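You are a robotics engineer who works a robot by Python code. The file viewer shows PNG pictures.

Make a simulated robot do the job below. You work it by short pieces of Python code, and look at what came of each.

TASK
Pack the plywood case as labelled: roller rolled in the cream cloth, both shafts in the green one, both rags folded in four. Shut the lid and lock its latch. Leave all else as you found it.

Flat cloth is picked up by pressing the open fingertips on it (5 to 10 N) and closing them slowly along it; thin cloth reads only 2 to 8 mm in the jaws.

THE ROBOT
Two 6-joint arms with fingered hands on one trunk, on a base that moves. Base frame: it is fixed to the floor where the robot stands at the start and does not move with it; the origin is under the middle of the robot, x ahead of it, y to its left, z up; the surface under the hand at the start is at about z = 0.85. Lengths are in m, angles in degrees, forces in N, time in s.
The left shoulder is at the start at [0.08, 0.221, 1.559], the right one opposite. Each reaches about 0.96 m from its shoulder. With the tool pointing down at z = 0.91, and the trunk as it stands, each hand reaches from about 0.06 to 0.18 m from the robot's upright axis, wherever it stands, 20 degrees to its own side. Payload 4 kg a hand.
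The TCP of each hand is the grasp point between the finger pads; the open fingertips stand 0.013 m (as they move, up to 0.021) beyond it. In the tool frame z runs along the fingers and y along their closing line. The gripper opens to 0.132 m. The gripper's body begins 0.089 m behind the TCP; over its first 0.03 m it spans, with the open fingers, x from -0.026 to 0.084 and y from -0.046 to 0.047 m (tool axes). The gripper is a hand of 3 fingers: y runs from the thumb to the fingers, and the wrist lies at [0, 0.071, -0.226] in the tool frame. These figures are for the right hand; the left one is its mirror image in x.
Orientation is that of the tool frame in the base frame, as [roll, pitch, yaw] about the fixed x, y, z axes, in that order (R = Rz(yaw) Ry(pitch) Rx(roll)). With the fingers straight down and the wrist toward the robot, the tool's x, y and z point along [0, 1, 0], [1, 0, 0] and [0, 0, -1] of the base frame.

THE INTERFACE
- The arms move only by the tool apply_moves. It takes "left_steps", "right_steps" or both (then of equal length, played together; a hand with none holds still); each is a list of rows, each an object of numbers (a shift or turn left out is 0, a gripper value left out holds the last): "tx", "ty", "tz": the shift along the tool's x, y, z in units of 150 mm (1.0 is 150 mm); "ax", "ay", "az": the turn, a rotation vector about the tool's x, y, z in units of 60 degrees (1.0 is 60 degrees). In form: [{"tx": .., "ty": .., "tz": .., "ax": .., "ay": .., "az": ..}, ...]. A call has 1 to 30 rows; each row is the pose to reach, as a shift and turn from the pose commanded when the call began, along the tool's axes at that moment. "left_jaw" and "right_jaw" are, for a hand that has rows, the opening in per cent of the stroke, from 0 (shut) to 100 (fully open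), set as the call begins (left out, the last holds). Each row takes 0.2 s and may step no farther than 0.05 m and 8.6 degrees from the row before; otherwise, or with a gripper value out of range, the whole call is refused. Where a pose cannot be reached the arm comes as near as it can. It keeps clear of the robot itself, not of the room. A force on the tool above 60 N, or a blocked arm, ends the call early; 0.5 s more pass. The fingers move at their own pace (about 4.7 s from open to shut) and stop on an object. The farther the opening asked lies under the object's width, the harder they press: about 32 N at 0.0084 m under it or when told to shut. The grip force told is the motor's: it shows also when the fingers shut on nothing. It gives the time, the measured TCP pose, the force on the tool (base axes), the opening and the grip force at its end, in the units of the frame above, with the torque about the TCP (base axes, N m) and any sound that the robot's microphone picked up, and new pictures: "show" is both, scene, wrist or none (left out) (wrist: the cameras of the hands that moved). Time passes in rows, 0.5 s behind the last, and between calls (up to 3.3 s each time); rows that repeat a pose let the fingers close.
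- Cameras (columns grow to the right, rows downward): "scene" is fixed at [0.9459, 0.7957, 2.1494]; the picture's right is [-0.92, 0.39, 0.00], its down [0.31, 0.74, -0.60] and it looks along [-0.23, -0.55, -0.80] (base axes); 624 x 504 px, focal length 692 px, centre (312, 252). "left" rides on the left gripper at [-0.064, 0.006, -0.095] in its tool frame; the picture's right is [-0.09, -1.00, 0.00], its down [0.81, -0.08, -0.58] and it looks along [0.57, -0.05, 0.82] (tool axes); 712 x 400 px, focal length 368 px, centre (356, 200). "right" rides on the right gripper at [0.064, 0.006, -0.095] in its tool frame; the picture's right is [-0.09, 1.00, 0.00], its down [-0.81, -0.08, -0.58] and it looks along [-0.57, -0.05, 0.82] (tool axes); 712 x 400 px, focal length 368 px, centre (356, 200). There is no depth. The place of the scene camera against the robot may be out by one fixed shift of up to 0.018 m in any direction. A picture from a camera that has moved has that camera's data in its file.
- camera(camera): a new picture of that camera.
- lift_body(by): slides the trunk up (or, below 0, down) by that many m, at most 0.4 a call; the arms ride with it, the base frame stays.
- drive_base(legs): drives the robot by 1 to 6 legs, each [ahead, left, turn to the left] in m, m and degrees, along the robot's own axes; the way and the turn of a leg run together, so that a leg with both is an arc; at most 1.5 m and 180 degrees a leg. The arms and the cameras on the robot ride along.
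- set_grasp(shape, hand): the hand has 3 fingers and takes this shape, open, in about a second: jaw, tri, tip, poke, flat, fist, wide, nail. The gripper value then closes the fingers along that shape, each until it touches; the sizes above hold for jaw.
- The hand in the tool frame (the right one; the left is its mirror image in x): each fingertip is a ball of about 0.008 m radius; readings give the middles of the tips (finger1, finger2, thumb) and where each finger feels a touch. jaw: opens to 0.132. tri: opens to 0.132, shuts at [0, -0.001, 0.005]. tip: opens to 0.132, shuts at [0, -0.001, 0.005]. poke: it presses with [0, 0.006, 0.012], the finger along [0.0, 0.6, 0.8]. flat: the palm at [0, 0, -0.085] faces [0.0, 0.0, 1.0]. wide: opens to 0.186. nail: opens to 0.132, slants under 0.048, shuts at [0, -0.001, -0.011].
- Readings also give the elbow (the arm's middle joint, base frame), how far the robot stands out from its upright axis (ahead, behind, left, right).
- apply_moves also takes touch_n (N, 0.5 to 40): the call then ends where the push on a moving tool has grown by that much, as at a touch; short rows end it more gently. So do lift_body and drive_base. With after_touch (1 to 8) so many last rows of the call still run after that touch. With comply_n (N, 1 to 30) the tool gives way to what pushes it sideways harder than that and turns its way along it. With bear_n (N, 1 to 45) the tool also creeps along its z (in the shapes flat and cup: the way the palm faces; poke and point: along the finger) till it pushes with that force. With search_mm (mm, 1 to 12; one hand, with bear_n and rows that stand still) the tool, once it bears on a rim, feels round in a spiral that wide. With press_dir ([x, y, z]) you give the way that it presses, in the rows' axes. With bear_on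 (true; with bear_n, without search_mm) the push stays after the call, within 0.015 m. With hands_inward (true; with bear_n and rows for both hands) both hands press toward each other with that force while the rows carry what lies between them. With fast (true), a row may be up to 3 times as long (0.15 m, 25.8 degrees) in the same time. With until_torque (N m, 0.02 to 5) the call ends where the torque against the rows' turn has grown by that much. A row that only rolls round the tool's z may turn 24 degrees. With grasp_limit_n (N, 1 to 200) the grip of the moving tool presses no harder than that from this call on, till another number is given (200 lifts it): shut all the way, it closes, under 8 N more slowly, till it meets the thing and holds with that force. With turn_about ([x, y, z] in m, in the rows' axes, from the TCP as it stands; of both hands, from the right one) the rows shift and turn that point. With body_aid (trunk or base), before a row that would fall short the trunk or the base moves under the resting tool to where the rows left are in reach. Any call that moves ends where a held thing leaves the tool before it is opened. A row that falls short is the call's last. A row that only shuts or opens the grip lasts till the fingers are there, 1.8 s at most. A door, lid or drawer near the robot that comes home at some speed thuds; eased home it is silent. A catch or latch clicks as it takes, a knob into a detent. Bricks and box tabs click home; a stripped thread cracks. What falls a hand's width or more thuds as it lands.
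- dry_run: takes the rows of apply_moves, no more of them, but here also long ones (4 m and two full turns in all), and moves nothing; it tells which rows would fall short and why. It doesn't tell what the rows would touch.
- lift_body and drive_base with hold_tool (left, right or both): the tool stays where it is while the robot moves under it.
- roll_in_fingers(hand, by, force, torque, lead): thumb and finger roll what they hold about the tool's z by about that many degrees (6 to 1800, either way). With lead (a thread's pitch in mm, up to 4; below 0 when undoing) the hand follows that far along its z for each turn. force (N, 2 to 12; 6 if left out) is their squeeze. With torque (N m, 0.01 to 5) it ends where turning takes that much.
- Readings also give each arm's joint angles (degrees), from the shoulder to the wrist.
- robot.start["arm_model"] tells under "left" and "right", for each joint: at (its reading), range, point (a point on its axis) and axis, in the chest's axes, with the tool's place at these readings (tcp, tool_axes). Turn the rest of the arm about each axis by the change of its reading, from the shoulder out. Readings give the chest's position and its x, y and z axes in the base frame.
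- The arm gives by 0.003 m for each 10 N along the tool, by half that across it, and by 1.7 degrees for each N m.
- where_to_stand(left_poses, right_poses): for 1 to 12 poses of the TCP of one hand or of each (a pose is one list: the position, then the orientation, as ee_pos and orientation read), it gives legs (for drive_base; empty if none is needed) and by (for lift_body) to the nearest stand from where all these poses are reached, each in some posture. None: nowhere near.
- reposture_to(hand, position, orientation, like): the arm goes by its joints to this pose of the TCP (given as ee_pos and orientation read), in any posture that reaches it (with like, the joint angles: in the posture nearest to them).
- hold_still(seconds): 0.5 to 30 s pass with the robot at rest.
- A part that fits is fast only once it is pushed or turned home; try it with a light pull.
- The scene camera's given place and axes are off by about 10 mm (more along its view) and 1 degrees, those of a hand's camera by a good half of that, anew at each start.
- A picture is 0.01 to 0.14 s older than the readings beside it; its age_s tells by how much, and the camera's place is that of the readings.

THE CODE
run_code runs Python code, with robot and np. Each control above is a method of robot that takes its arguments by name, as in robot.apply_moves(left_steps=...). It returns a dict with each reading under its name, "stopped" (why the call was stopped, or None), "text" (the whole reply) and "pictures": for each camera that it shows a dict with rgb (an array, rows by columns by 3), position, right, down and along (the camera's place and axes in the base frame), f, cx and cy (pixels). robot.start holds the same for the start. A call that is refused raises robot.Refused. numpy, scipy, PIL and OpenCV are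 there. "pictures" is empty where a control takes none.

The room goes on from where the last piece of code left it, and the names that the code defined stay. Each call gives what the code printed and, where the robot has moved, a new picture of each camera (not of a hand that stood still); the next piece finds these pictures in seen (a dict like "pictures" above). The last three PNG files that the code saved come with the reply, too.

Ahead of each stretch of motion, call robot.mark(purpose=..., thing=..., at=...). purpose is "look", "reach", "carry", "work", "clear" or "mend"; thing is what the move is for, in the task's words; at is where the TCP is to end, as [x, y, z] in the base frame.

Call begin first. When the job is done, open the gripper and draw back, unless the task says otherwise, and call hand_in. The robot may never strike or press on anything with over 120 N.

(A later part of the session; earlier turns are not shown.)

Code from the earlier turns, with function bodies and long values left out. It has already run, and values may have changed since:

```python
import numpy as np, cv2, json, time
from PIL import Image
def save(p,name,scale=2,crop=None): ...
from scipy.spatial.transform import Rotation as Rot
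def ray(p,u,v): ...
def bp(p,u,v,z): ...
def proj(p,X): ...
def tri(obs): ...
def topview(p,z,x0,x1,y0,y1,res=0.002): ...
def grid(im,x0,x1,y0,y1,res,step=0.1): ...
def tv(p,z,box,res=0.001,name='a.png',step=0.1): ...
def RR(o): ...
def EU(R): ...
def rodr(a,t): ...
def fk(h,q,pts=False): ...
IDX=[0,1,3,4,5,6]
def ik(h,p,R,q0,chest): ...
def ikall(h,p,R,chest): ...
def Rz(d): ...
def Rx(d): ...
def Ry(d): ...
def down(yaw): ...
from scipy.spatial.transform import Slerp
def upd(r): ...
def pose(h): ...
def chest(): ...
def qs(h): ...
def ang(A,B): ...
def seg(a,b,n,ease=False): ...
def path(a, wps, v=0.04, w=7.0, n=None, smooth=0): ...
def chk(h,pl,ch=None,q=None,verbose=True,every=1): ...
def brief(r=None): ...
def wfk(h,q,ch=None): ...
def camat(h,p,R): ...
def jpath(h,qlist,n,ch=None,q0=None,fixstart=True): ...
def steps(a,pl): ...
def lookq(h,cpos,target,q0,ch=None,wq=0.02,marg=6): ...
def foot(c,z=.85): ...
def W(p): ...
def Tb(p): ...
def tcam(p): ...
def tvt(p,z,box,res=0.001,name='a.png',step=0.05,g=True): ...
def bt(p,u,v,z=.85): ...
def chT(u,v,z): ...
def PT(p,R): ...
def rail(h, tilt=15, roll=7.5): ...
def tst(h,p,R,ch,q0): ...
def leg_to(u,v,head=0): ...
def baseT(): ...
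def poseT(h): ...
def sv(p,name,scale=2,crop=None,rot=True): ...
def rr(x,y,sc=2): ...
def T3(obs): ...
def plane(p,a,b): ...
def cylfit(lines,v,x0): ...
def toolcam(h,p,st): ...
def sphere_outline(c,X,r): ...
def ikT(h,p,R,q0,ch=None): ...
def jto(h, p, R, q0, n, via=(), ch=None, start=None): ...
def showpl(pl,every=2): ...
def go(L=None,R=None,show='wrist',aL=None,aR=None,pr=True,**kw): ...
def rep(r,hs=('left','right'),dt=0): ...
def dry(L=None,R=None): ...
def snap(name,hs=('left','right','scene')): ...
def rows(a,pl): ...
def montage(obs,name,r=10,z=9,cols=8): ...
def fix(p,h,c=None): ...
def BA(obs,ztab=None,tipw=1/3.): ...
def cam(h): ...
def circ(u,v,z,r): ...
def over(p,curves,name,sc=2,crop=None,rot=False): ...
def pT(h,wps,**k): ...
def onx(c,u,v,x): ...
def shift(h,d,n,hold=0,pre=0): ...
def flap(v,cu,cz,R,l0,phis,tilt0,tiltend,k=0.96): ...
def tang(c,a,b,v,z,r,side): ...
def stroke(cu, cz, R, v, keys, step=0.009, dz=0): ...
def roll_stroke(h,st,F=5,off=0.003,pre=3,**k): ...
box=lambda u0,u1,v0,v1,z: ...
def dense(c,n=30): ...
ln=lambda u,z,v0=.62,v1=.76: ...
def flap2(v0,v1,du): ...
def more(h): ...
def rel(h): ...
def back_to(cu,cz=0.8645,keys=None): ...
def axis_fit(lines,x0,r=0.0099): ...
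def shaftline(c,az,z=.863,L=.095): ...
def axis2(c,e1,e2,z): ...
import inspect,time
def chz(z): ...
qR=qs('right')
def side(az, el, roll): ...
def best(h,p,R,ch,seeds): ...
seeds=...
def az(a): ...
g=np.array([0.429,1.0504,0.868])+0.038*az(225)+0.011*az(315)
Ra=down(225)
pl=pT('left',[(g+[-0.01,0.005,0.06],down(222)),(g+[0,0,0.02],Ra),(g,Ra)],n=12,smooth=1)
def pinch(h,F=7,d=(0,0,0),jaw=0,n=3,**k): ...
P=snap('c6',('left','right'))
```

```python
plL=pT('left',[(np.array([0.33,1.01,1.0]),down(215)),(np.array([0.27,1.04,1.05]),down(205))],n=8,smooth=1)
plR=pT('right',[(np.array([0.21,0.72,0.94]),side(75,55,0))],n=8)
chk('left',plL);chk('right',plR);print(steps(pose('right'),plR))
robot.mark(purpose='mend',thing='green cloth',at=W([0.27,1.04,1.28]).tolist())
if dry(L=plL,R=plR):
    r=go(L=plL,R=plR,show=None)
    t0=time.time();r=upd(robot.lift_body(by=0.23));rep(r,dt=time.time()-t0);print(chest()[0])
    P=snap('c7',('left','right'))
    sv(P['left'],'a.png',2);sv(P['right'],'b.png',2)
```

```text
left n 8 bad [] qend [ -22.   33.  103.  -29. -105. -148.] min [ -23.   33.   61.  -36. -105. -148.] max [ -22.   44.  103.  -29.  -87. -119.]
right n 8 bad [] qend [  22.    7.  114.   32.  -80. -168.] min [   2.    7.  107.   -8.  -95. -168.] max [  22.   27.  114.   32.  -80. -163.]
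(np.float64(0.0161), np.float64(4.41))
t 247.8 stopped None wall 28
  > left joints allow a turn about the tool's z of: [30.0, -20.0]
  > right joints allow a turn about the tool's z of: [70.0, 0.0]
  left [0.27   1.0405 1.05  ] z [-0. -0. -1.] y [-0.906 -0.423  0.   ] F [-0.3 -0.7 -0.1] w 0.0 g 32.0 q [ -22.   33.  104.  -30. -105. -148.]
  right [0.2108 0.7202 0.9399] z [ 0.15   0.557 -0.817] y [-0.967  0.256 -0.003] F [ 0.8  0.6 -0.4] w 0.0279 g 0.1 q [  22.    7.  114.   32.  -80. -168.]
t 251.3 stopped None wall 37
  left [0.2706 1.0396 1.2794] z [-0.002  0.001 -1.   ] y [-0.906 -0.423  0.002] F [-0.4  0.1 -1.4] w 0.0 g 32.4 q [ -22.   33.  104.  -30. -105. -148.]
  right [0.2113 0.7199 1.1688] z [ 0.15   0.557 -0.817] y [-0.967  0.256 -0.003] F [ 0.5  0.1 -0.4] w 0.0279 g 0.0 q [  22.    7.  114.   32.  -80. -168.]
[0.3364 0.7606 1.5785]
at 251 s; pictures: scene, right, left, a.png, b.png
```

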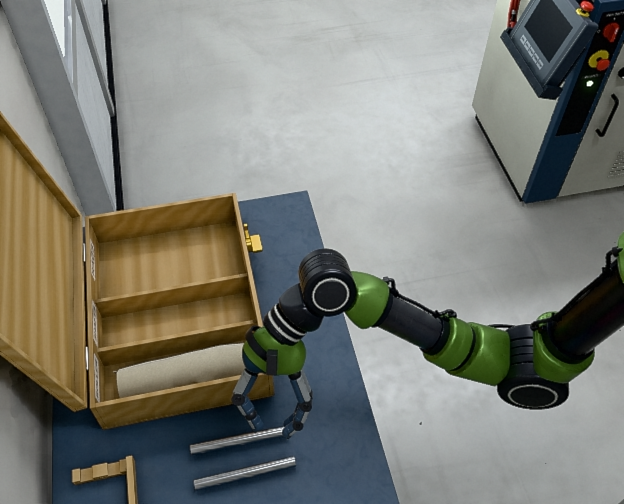

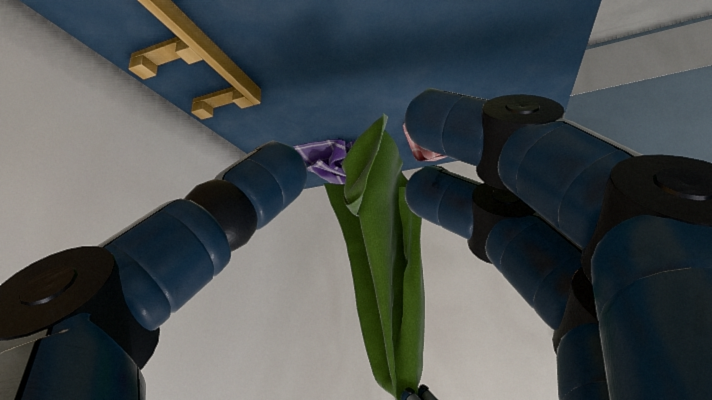

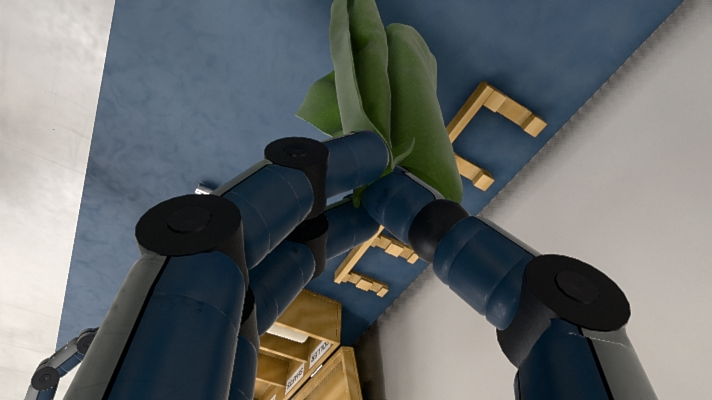

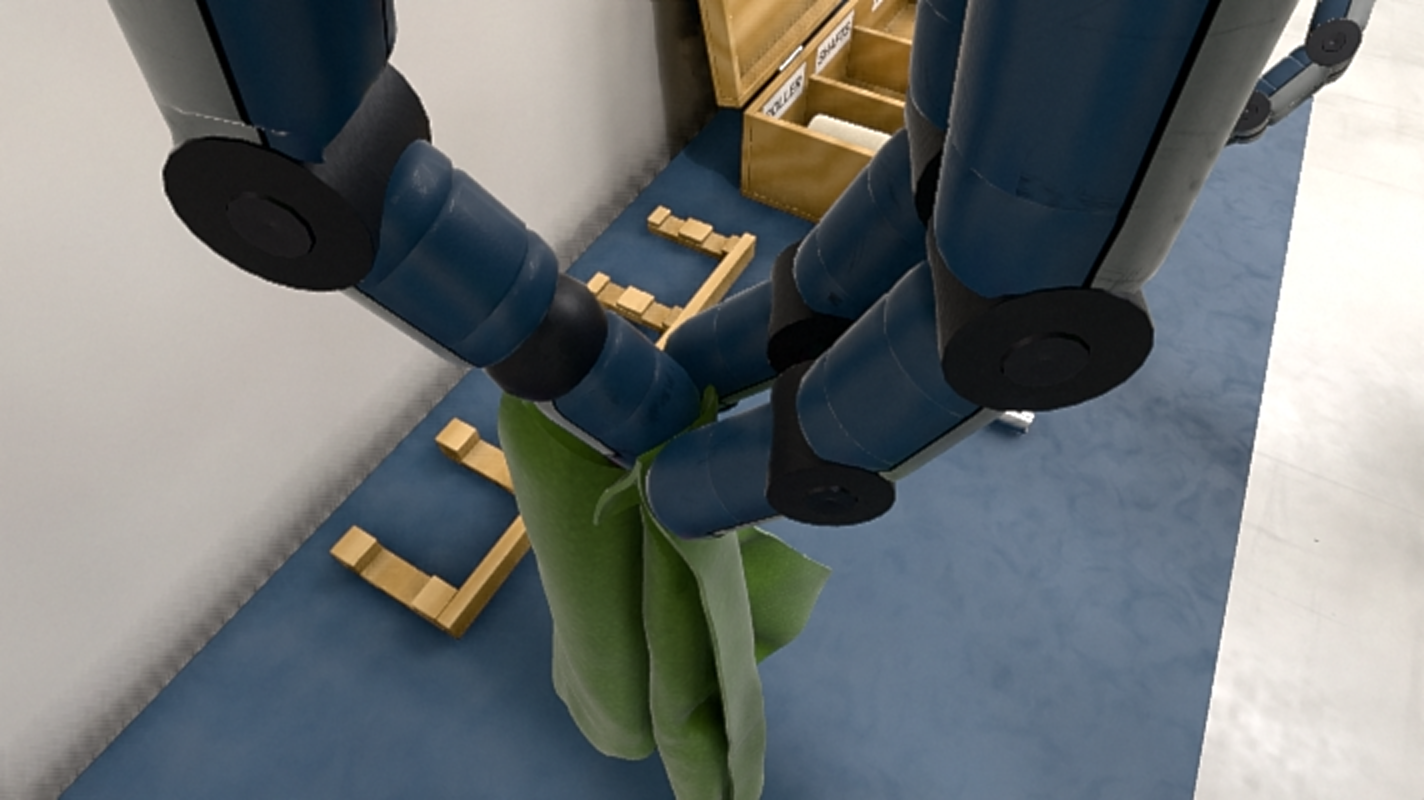

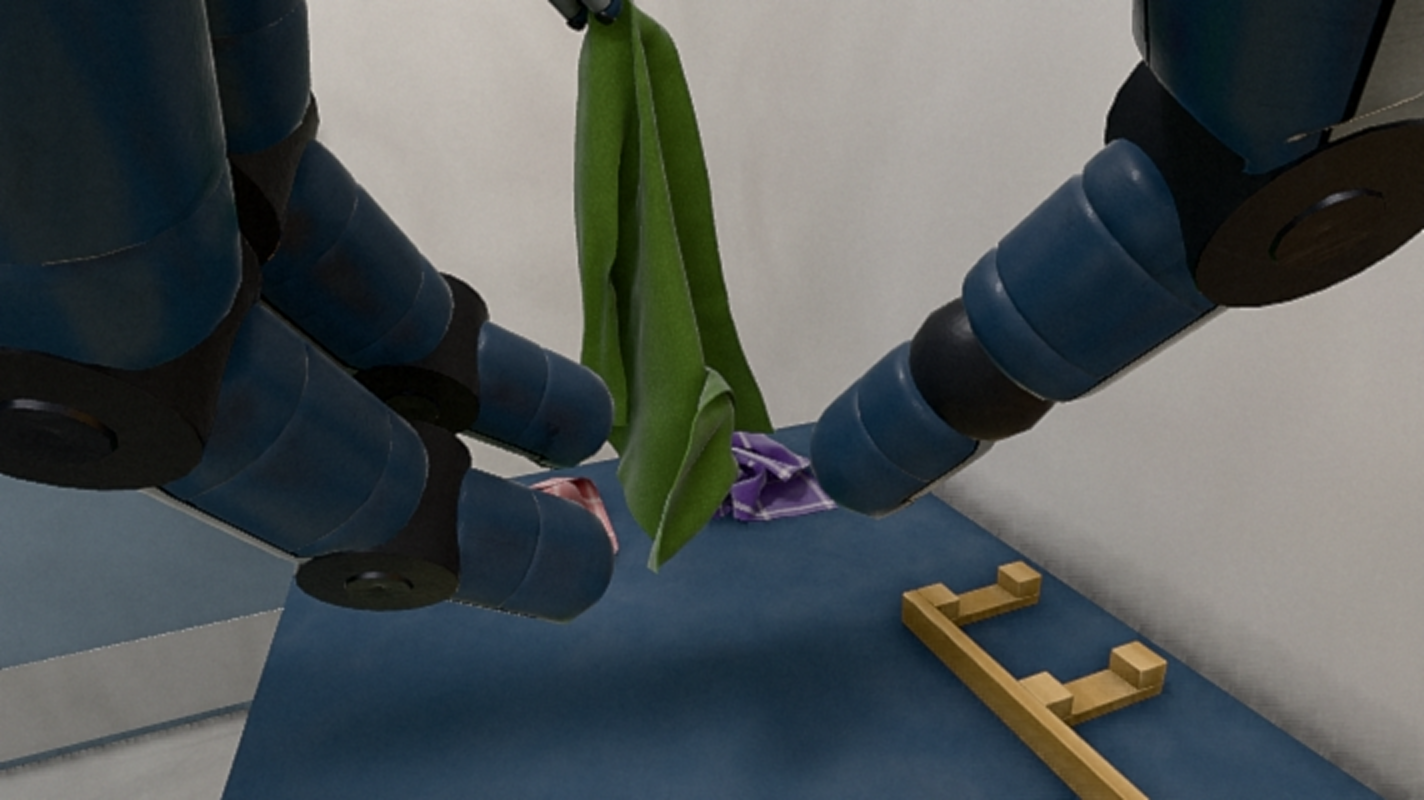

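```python
def enh(p,name,crop,sc=4,gam=0.6,rot=True):
    im=p['rgb']
    if rot: im=im[::-1,::-1]
    im=im[crop[1]:crop[3],crop[0]:crop[2]].astype(float)/255
    im=(np.clip(im/np.percentile(im,99.5),0,1)**gam*255).astype(np.uint8)
    save(im,name,sc)
def avg(h,n=6):
    ps=[cam(h) for _ in range(n)];q=dict(ps[-1]);q['rgb']=np.mean([p['rgb'] for p in ps],0).round().astype(np.uint8);return q
R_=avg('right');L_=avg('left')
enh(R_,'a.png',(250,0,450,300),4)
enh(L_,'b.png',(220,170,450,400),4)
print(T3([(L_,*rr(830,572)),(R_,*rr(655,572))]))
print(T3([(L_,*rr(500,405)),(R_,*rr(773,432))]))
print(Tb(R_['position']),Tb(L_['position']))
```

```text
(array([0.2536, 0.9384, 1.0118]), [array([-1.6, -1.2]), array([-2. ,  0.5])])
(array([0.3748, 0.9844, 1.0772]), [array([-34.3, -35.7]), array([-30.4,  25. ])])
[0.1813 0.632  1.2098] [0.2341 1.0945 1.3727]
at 255 s; pictures: a.png, b.png
```

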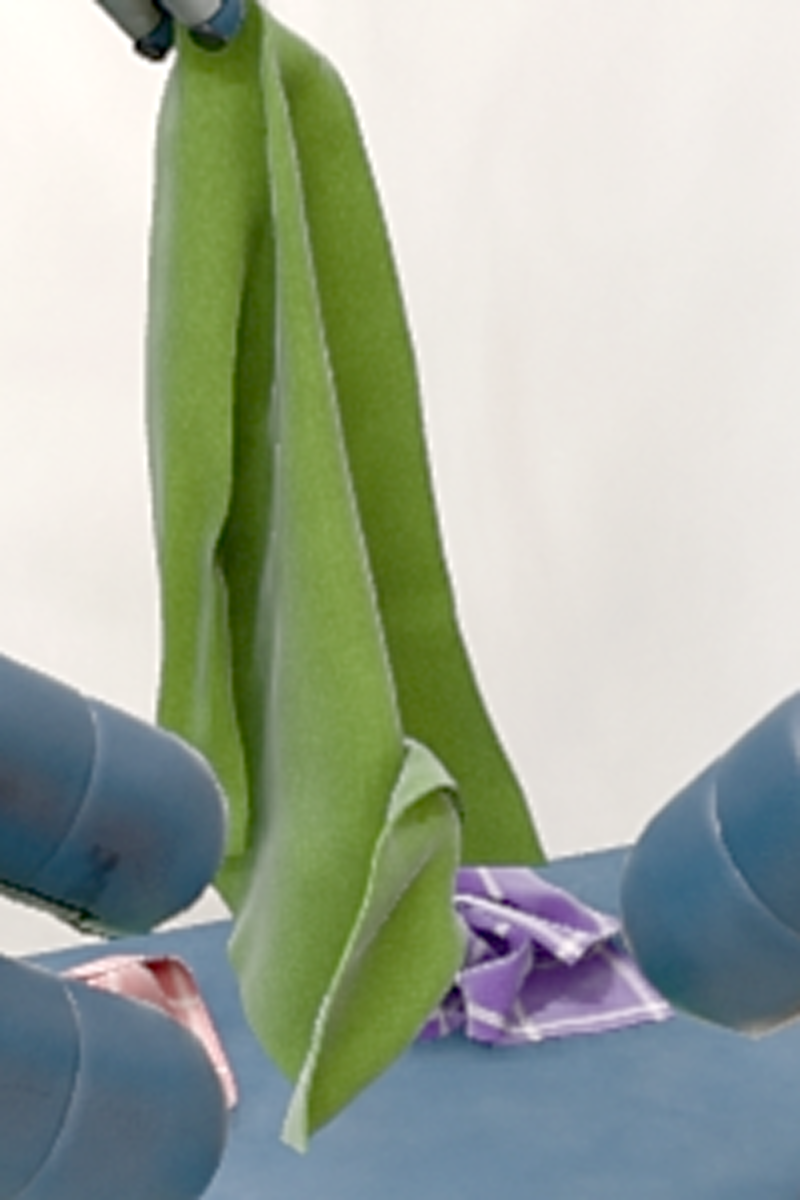

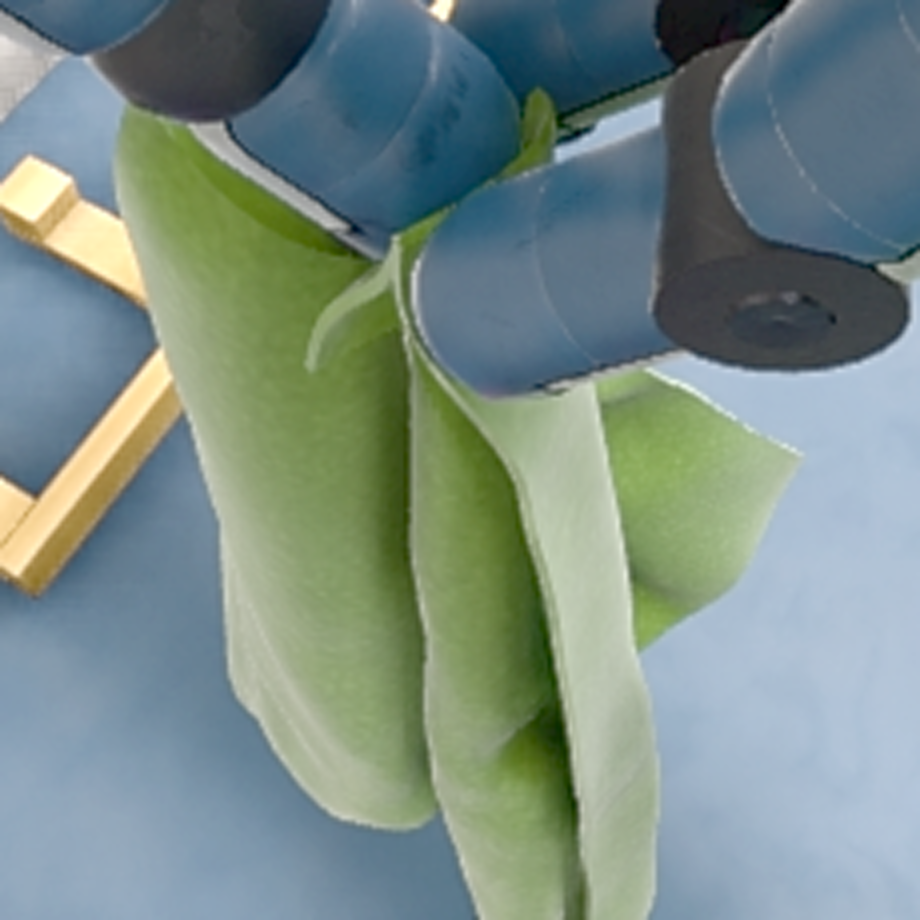

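```python
tgt=np.array([0.10,0.85,1.07]);Rt=side(40,50,0)
plR=pT('right',[(tgt,Rt)],n=10)
chk('right',plR);print(steps(pose('right'),plR))
robot.mark(purpose='mend',thing='green cloth',at=W(tgt).tolist())
if dry(R=plR):
    r=go(R=plR,right_jaw=35,show=None)
    R2_=avg('right');sv(R2_,'a.png',2);enh(R2_,'b.png',(220,0,480,300),4)
```

```text
right n 10 bad [] qend [-14. -27. 126. -27. -51. -94.] min [ -14.  -27.  116.  -27.  -76. -165.] max [ 20.   3. 127.  29. -50. -94.]
(np.float64(0.0198), np.float64(3.55))
t 257.1 stopped None wall 22
  > right joints allow a turn about the tool's z of: [100.0, -30.0]
  right [0.0999 0.8505 1.0714] z [ 0.497  0.41  -0.765] y [-0.64   0.768 -0.004] F [ 0.4 -0.7 -0.5] w 0.0456 g 0.1 q [-14. -27. 126. -28. -51. -93.]
at 257 s; pictures: scene, right, a.png, b.png
```

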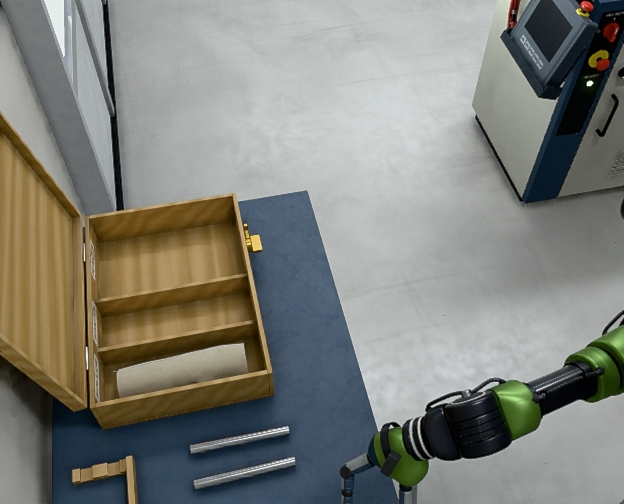

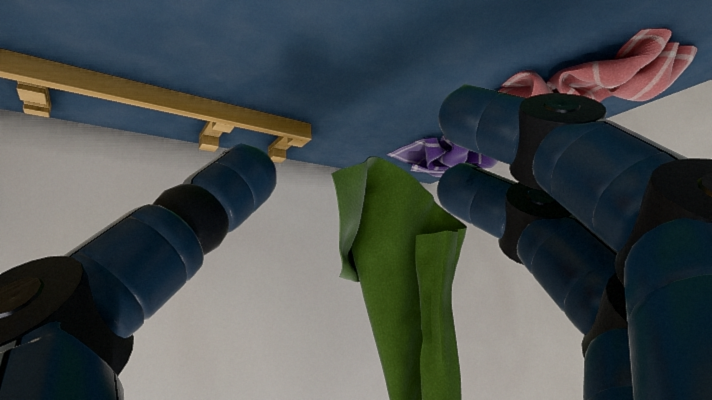

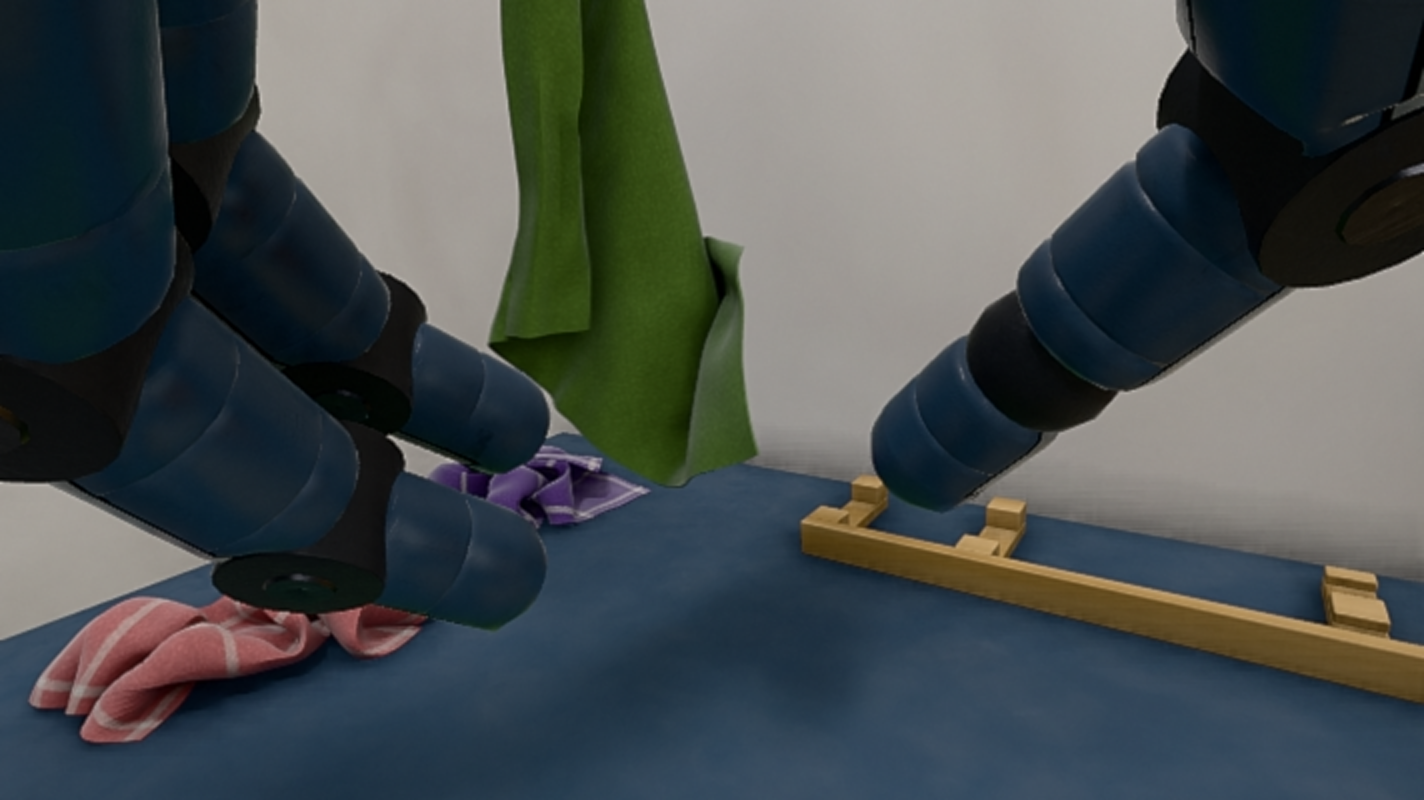

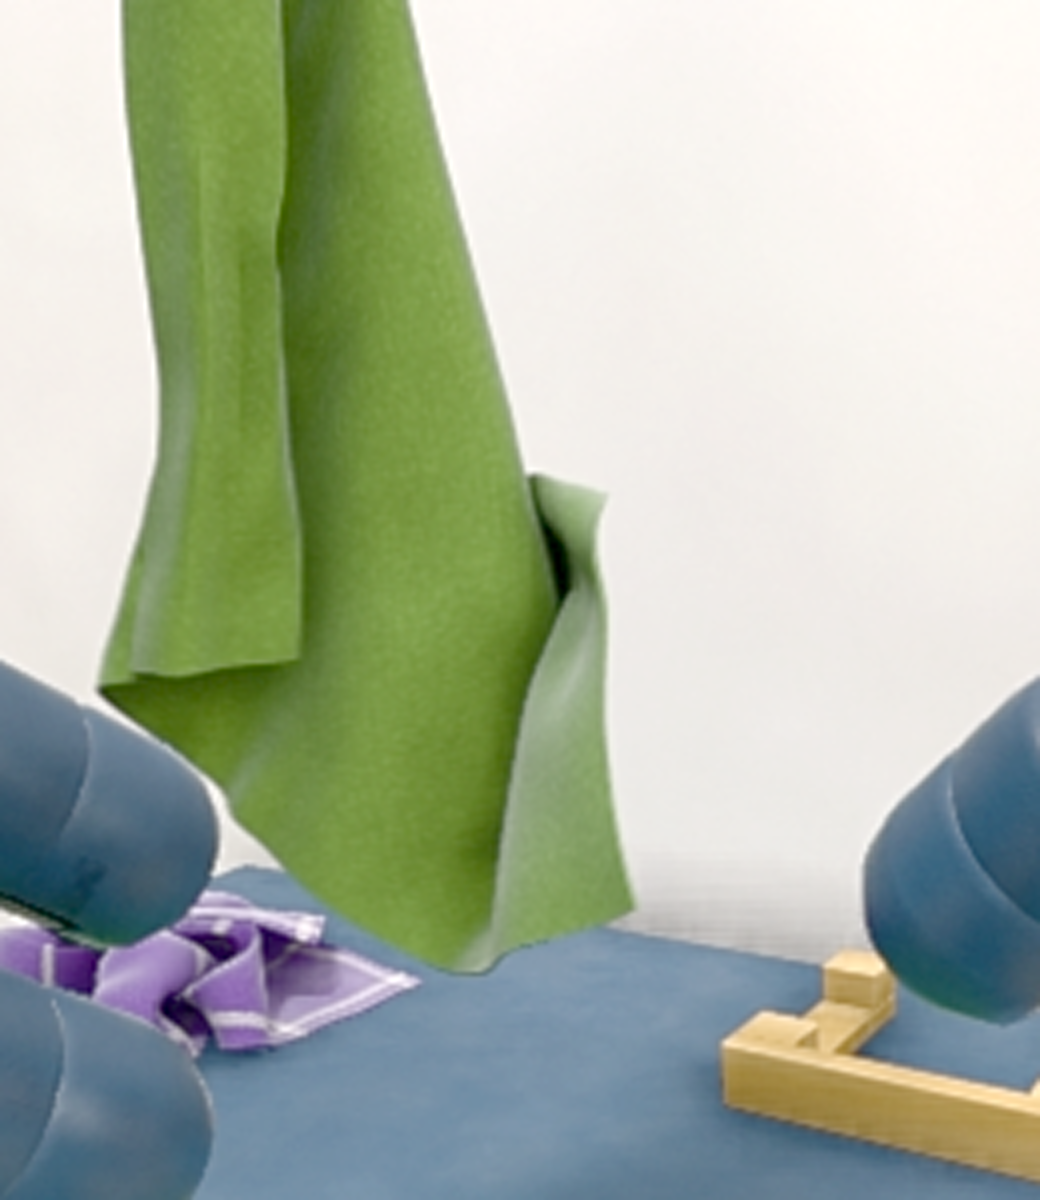

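```python
print('D',T3([(R_,*rr(623,428)),(R2_,*rr(590,330))]))
print('tip',T3([(R_,*rr(652,573)),(R2_,*rr(757,455)),(L_,*rr(840,568))]))
print('loop',T3([(R_,*rr(730,397)),(R2_,*rr(743,247))]))
print('kink',T3([(R_,*rr(608,272)),(R2_,*rr(578,125))]))
print('back',T3([(R_,*rr(608,440)),(R2_,*rr(490,345))]))
print('low',T3([(R_,*rr(650,540)),(R2_,*rr(683,486))]))
```

```text
D (array([0.261 , 1.032 , 1.0535]), [array([0.3, 0.7]), array([-0.5, -0.9])])
tip (array([0.25  , 0.9361, 1.0131]), [array([-0.5,  0.2]), array([-2.8,  1.1]), array([-0.9, -2.6])])
loop (array([0.3077, 0.9765, 1.0844]), [array([1. , 2.5]), array([-1.6, -2.8])])
kink (array([0.2612, 1.0288, 1.1434]), [array([-0.8, -1.4]), array([1. , 1.9])])
back (array([0.2575, 1.0912, 1.0348]), [array([4.2, 7.9]), array([-7.5, -9.7])])
low (array([0.2626, 0.9895, 0.992 ]), [array([-1.1, -5.9]), array([3.3, 6.7])])
at 257 s; pictures: none, as the robot has not moved
```

```python
L2_=avg('left')
def marks(p,pts,name,crop,sc=4,gam=0.6,rot=True):
    im=p['rgb']
    if rot: im=im[::-1,::-1]
    im=im[crop[1]:crop[3],crop[0]:crop[2]].astype(float)/255
    im=(np.clip(im/np.percentile(im,99.5),0,1)**gam*255).astype(np.uint8)
    im=cv2.resize(np.ascontiguousarray(im),None,fx=sc,fy=sc,interpolation=cv2.INTER_CUBIC)
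    for k,X in pts.items():
        x,y=proj(p,W(X))
        if rot: x,y=712-x,400-y
        c=(int((x-crop[0])*sc),int((y-crop[1])*sc));cv2.circle(im,c,5,(255,0,0),1,cv2.LINE_AA);cv2.putText(im,str(k),(c[0]+6,c[1]-4),0,0.6,(255,0,0),1,cv2.LINE_AA)
    Image.fromarray(im).save(name)
PTS={'D':[0.261,1.032,1.0535],'kink':[0.2612,1.0288,1.1434],'tip':[0.25,0.9361,1.0131],'loop':[0.3077,0.9765,1.0844],'back':[0.2575,1.0912,1.0348],'low':[0.2626,0.9895,0.992]}
marks(L2_,PTS,'a.png',(220,170,450,400),4)
```

```text
at 258 s; pictures: a.png
```

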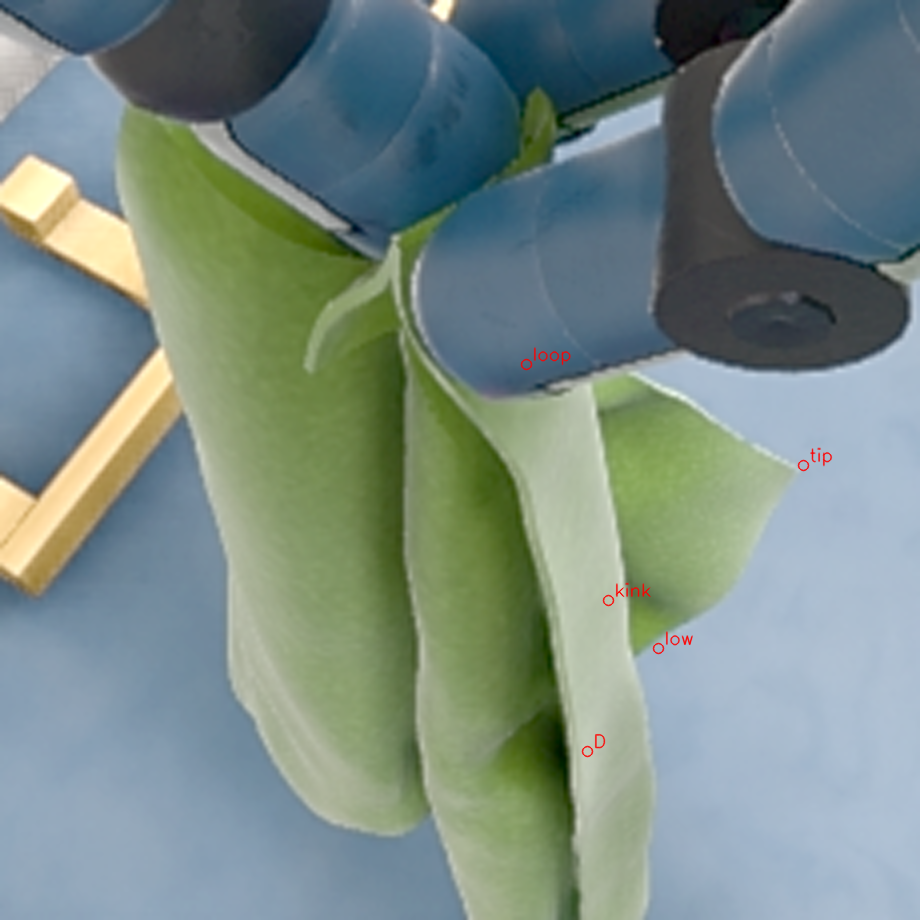

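```python
Cg=np.array([0.266,0.9605,1.0195]);Rc=side(72,42,0)
pre=Cg-0.07*az(68)+[0,0,0.015]
plR=pT('right',[(np.array([0.18,0.85,1.055]),side(60,45,0)),(pre,Rc)],n=8,smooth=1)
chk('right',plR);print(steps(pose('right'),plR))
robot.mark(purpose='mend',thing='green cloth',at=W(Cg).tolist())
if dry(R=plR):
    r=go(R=plR,show=None)
    R3_=avg('right');L3_=avg('left');marks(R3_,PTS|{'g':Cg},'a.png',(150,0,560,350),3);marks(L3_,PTS,'b.png',(220,120,520,400),3)
```

```text
right n 8 bad [] qend [   0.    0.   93.   32.  -41. -159.] min [ -10.  -24.   93.  -19.  -47. -159.] max [   2.    0.  123.   32.  -41. -103.]
(np.float64(0.0246), np.float64(4.3))
t 260.0 stopped None wall 22
  > right joints allow a turn about the tool's z of: [130.0, 0.0]
  right [0.2397 0.8961 1.035 ] z [ 0.223  0.709 -0.669] y [-0.952  0.307  0.007] F [ 1.4 -0.2 -0.4] w 0.0456 g 0.0 q [   0.   -1.   94.   32.  -42. -158.]
at 261 s; pictures: scene, right, a.png, b.png
```

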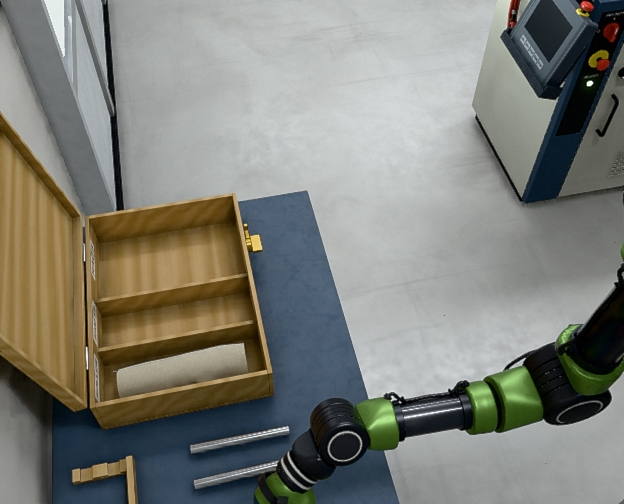

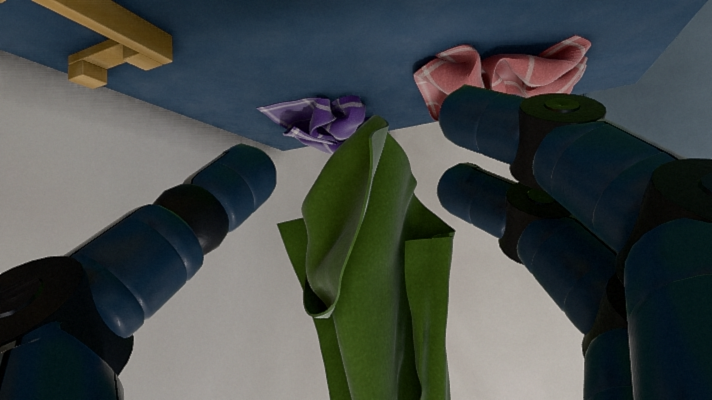

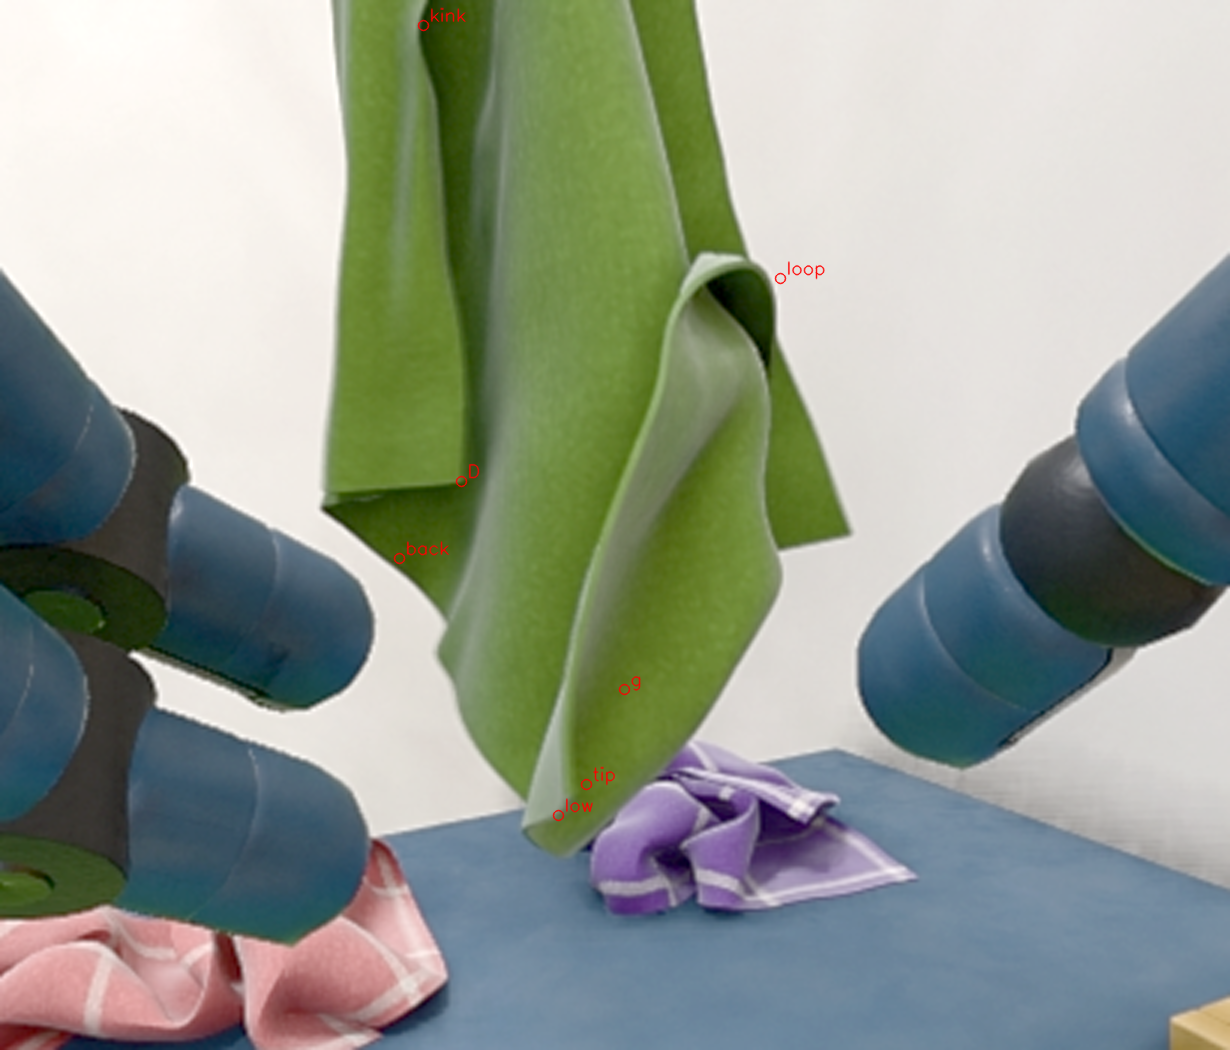

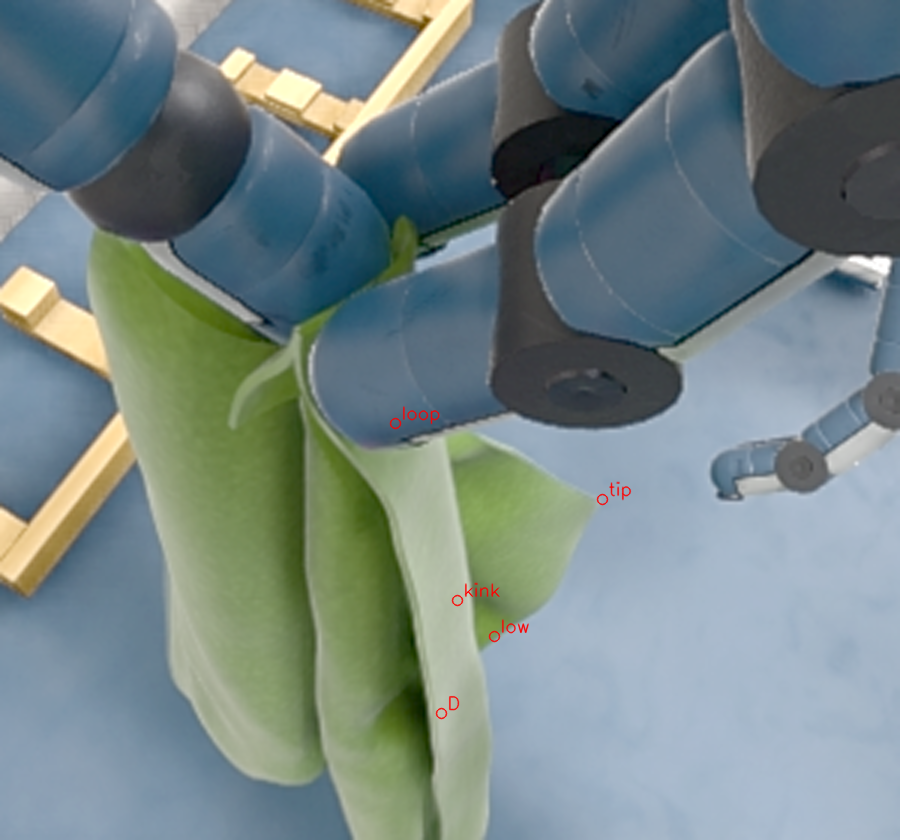

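```python
Cg=np.array([0.263,0.962,1.0185])
plR=pT('right',[(Cg,Rc)],n=6)
if dry(R=plR):
    r=go(R=plR,right_jaw=28,show=None)
    R4_=avg('right',3);marks(R4_,{'g':Cg},'a.png',(150,0,560,350),3)
    marks(avg('left',3),PTS,'b.png',(220,120,520,400),3)
```

```text
t 263.6 stopped None wall 25
  > right joints allow a turn about the tool's z of: [340.0, -10.0]
  right [0.2628 0.9612 1.0167] z [ 0.232  0.706 -0.669] y [-0.951  0.31  -0.002] F [ 1.3 -0.3 -0.1] w 0.0363 g 0.1 q [  -9.    4.   86.   24.  -34. -148.]
at 264 s; pictures: scene, right, a.png, b.png
```

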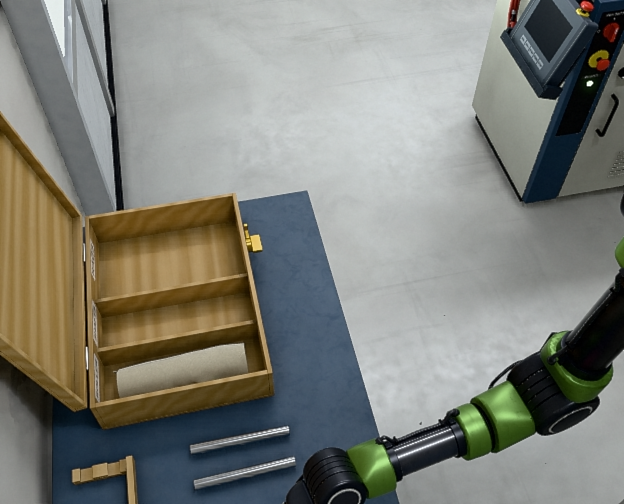

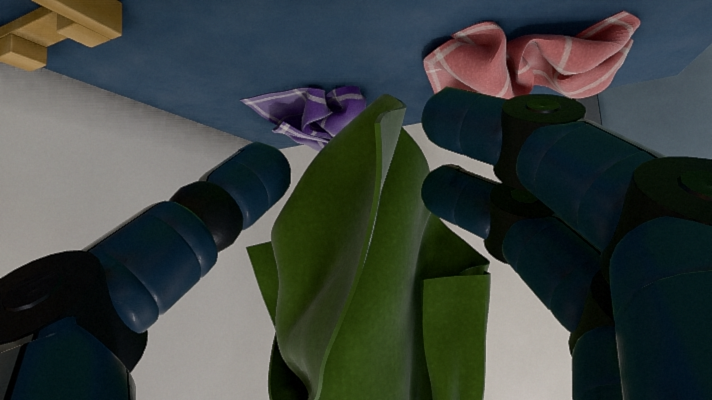

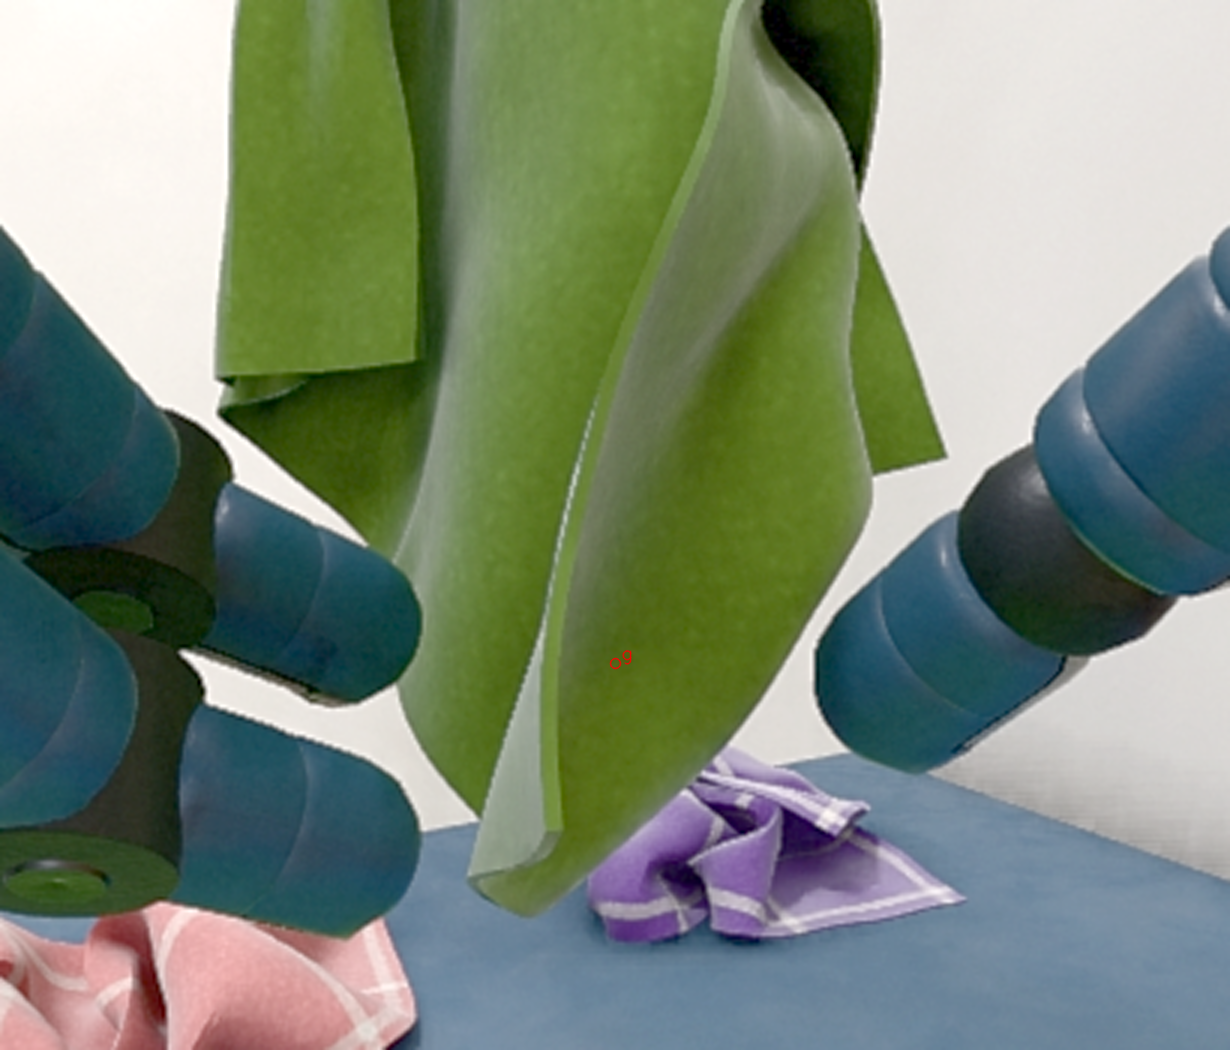

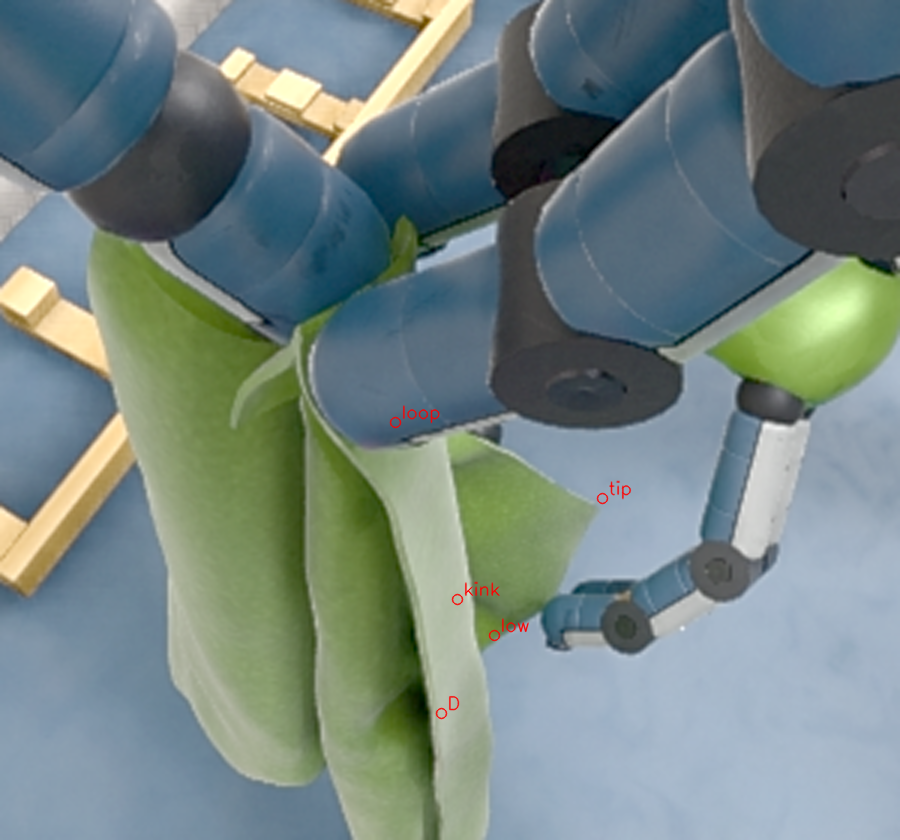

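```python
r=go(R=[pose('right')]*3,right_jaw=0,show=None)
pL,RL=poseT('left');pR,RR=poseT('right')
eL=np.array([0.44,0.92,1.30]);eR=np.array([0.195,0.74,1.30])
n=14;plL=[];plR=[]
d0=pR-pL;d1=eR-eL
RL1=down(215);RR1=side(45,62,0)
sL=Slerp([0,1],Rot.from_matrix([RL,RL1]));sR=Slerp([0,1],Rot.from_matrix([RR,RR1]))
for i in range(1,n+1):
    t=i/n;a=pL+(eL-pL)*t;d=d0/np.linalg.norm(d0)*(1-t)+d1/np.linalg.norm(d1)*t;d/=np.linalg.norm(d)
    L=np.linalg.norm(d0)+(0.305-np.linalg.norm(d0))*min(1,t*3)
    plL.append(PT(a,sL(t).as_matrix()));plR.append(PT(a+d*L,sR(t).as_matrix()))
print(np.linalg.norm(d0),np.linalg.norm(d1));chk('left',plL);chk('right',plR);print(steps(pose('right'),plR),steps(pose('left'),plL))
R5_=avg('right',2);marks(R5_,{},'a.png',(150,0,560,350),3)
```

```text
t 266.1 stopped None wall 34
  > left_mean force: [-0.48, -0.36, -0.63]
  > right_mean force: [0.93, -0.53, -0.07]
  > right joints allow a turn about the tool's z of: [340.0, -10.0]
  right [0.2628 0.9612 1.0166] z [ 0.232  0.706 -0.669] y [-0.951  0.31  -0.002] F [ 0.9 -0.3  0. ] w 0.0 g 32.5 q [  -9.    4.   86.   24.  -34. -148.]
0.27503434331006743 0.3040148022712052
left n 14 bad [] qend [ -26.   75.   22.  -35.  -78. -117.] min [ -26.   35.   22.  -35. -104. -146.] max [ -23.   75.   99.  -30.  -78. -117.]
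right n 14 bad [] qend [   8.   14.  136.   -6. -102. -137.] min [  -7.   -8.   88.   -6. -102. -147.] max [  10.   14.  136.   21.  -35. -137.]
Traceback (most recent call last):
  File "code108", line 12, in <module>
    print(np.linalg.norm(d0),np.linalg.norm(d1));chk('left',plL);chk('right',plR);print(steps(pose('right'),plR),steps(pose('left'),plL))
                                                                                              ~~~~^^^^^^^^^
  File "code4", line 10, in pose
    def pose(h): return np.array(ST[h+'_ee_pos'],float),RR(ST[h+'_orientation'])
                                                        ~~^^^^^^^^^^^^^^^^^^^^^^
TypeError: 'numpy.ndarray' object is not callable
at 266 s; pictures: scene, right
```

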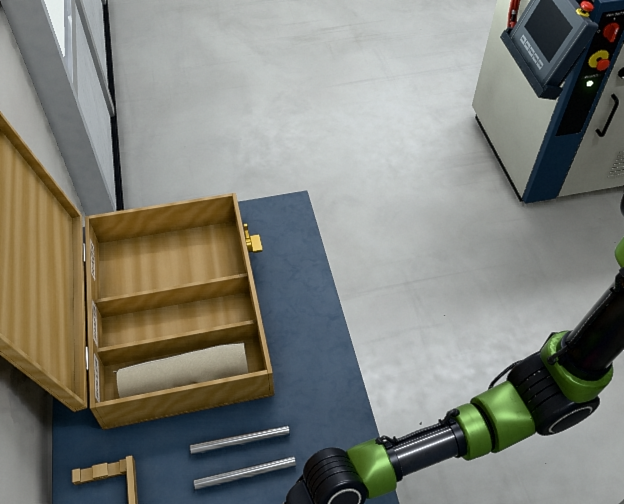

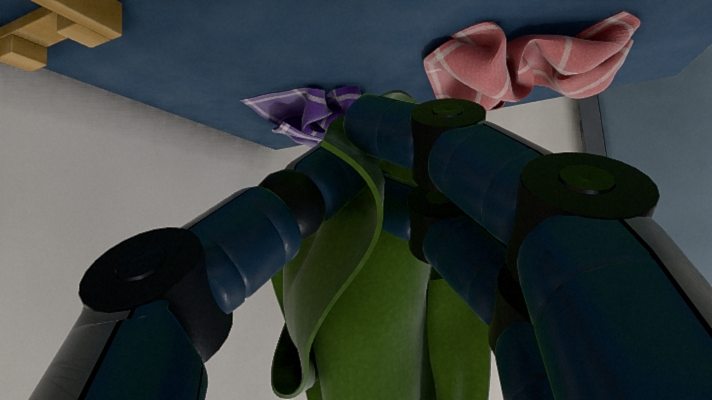

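```python
R_r0=RR
def RR(o): return Rot.from_euler('xyz',o,degrees=True).as_matrix()
print(np.abs(poseT('right')[1]-R_r0).max())
def two(eL,RL1,eR,RR1,n,Lmax=None,fast=3):
    pL,RL0=poseT('left');pR,RR0=poseT('right');d0=pR-pL;d1=np.array(eR)-np.array(eL);o=([],[])
    sL=Slerp([0,1],Rot.from_matrix([RL0,RL1]));sR=Slerp([0,1],Rot.from_matrix([RR0,RR1]))
    l0,l1=np.linalg.norm(d0),np.linalg.norm(d1)
    for i in range(1,n+1):
        t=i/n;t=0.5*t+0.5*(3*t*t-2*t**3);a=pL+(eL-pL)*t;d=d0/l0*(1-t)+d1/l1*t;d/=np.linalg.norm(d)
        o[0].append(PT(a,sL(t).as_matrix()));o[1].append(PT(a+d*(l0+(l1-l0)*min(1,t*fast)),sR(t).as_matrix()))
    return o
plL,plR=two(np.array([0.42,0.94,1.31]),down(215),np.array([0.175,0.76,1.31]),side(45,60,0),14)
chk('left',plL);chk('right',plR);print(steps(pose('right'),plR),steps(pose('left'),plL))
robot.mark(purpose='mend',thing='green cloth',at=W([0.42,0.94,1.09]).tolist())
if dry(L=plL,R=plR):
    r=go(L=plL,R=plR,show=None)
    P=snap('c8',('left','right'))
    sv(P['left'],'a.png',2);sv(P['right'],'b.png',2)
```

```text
0.0
left n 14 bad [] qend [ -26.   65.   45.  -34.  -89. -125.] min [ -26.   34.   45.  -34. -104. -147.] max [ -22.   65.  101.  -30.  -89. -125.]
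right n 14 bad [] qend [   6.   12.  140.   -6. -104. -134.] min [  -8.   -9.   87.   -6. -104. -147.] max [   8.   12.  140.   22.  -34. -134.]
(np.float64(0.0434), np.float64(2.88)) (np.float64(0.0163), np.float64(0.89))
t 270.4 stopped None wall 91
  > left joints allow a turn about the tool's z of: [40.0, -20.0]
  > right joints allow a turn about the tool's z of: [10.0, -40.0]
  left [0.42   0.9395 1.3107] z [ 0.    -0.006 -1.   ] y [-0.819 -0.574  0.003] F [-0.5  0.  -0.8] w 0.0 g 32.1 q [ -26.   63.   49.  -34.  -90. -125.]
  right [0.1747 0.7602 1.31  ] z [ 0.358  0.357 -0.863] y [-0.706  0.708 -0.   ] F [ 0.   0.4 -1.2] w 0.0 g 31.8 q [   6.   11.  142.   -6. -104. -134.]
at 270 s; pictures: scene, right, left, a.png, b.png
```

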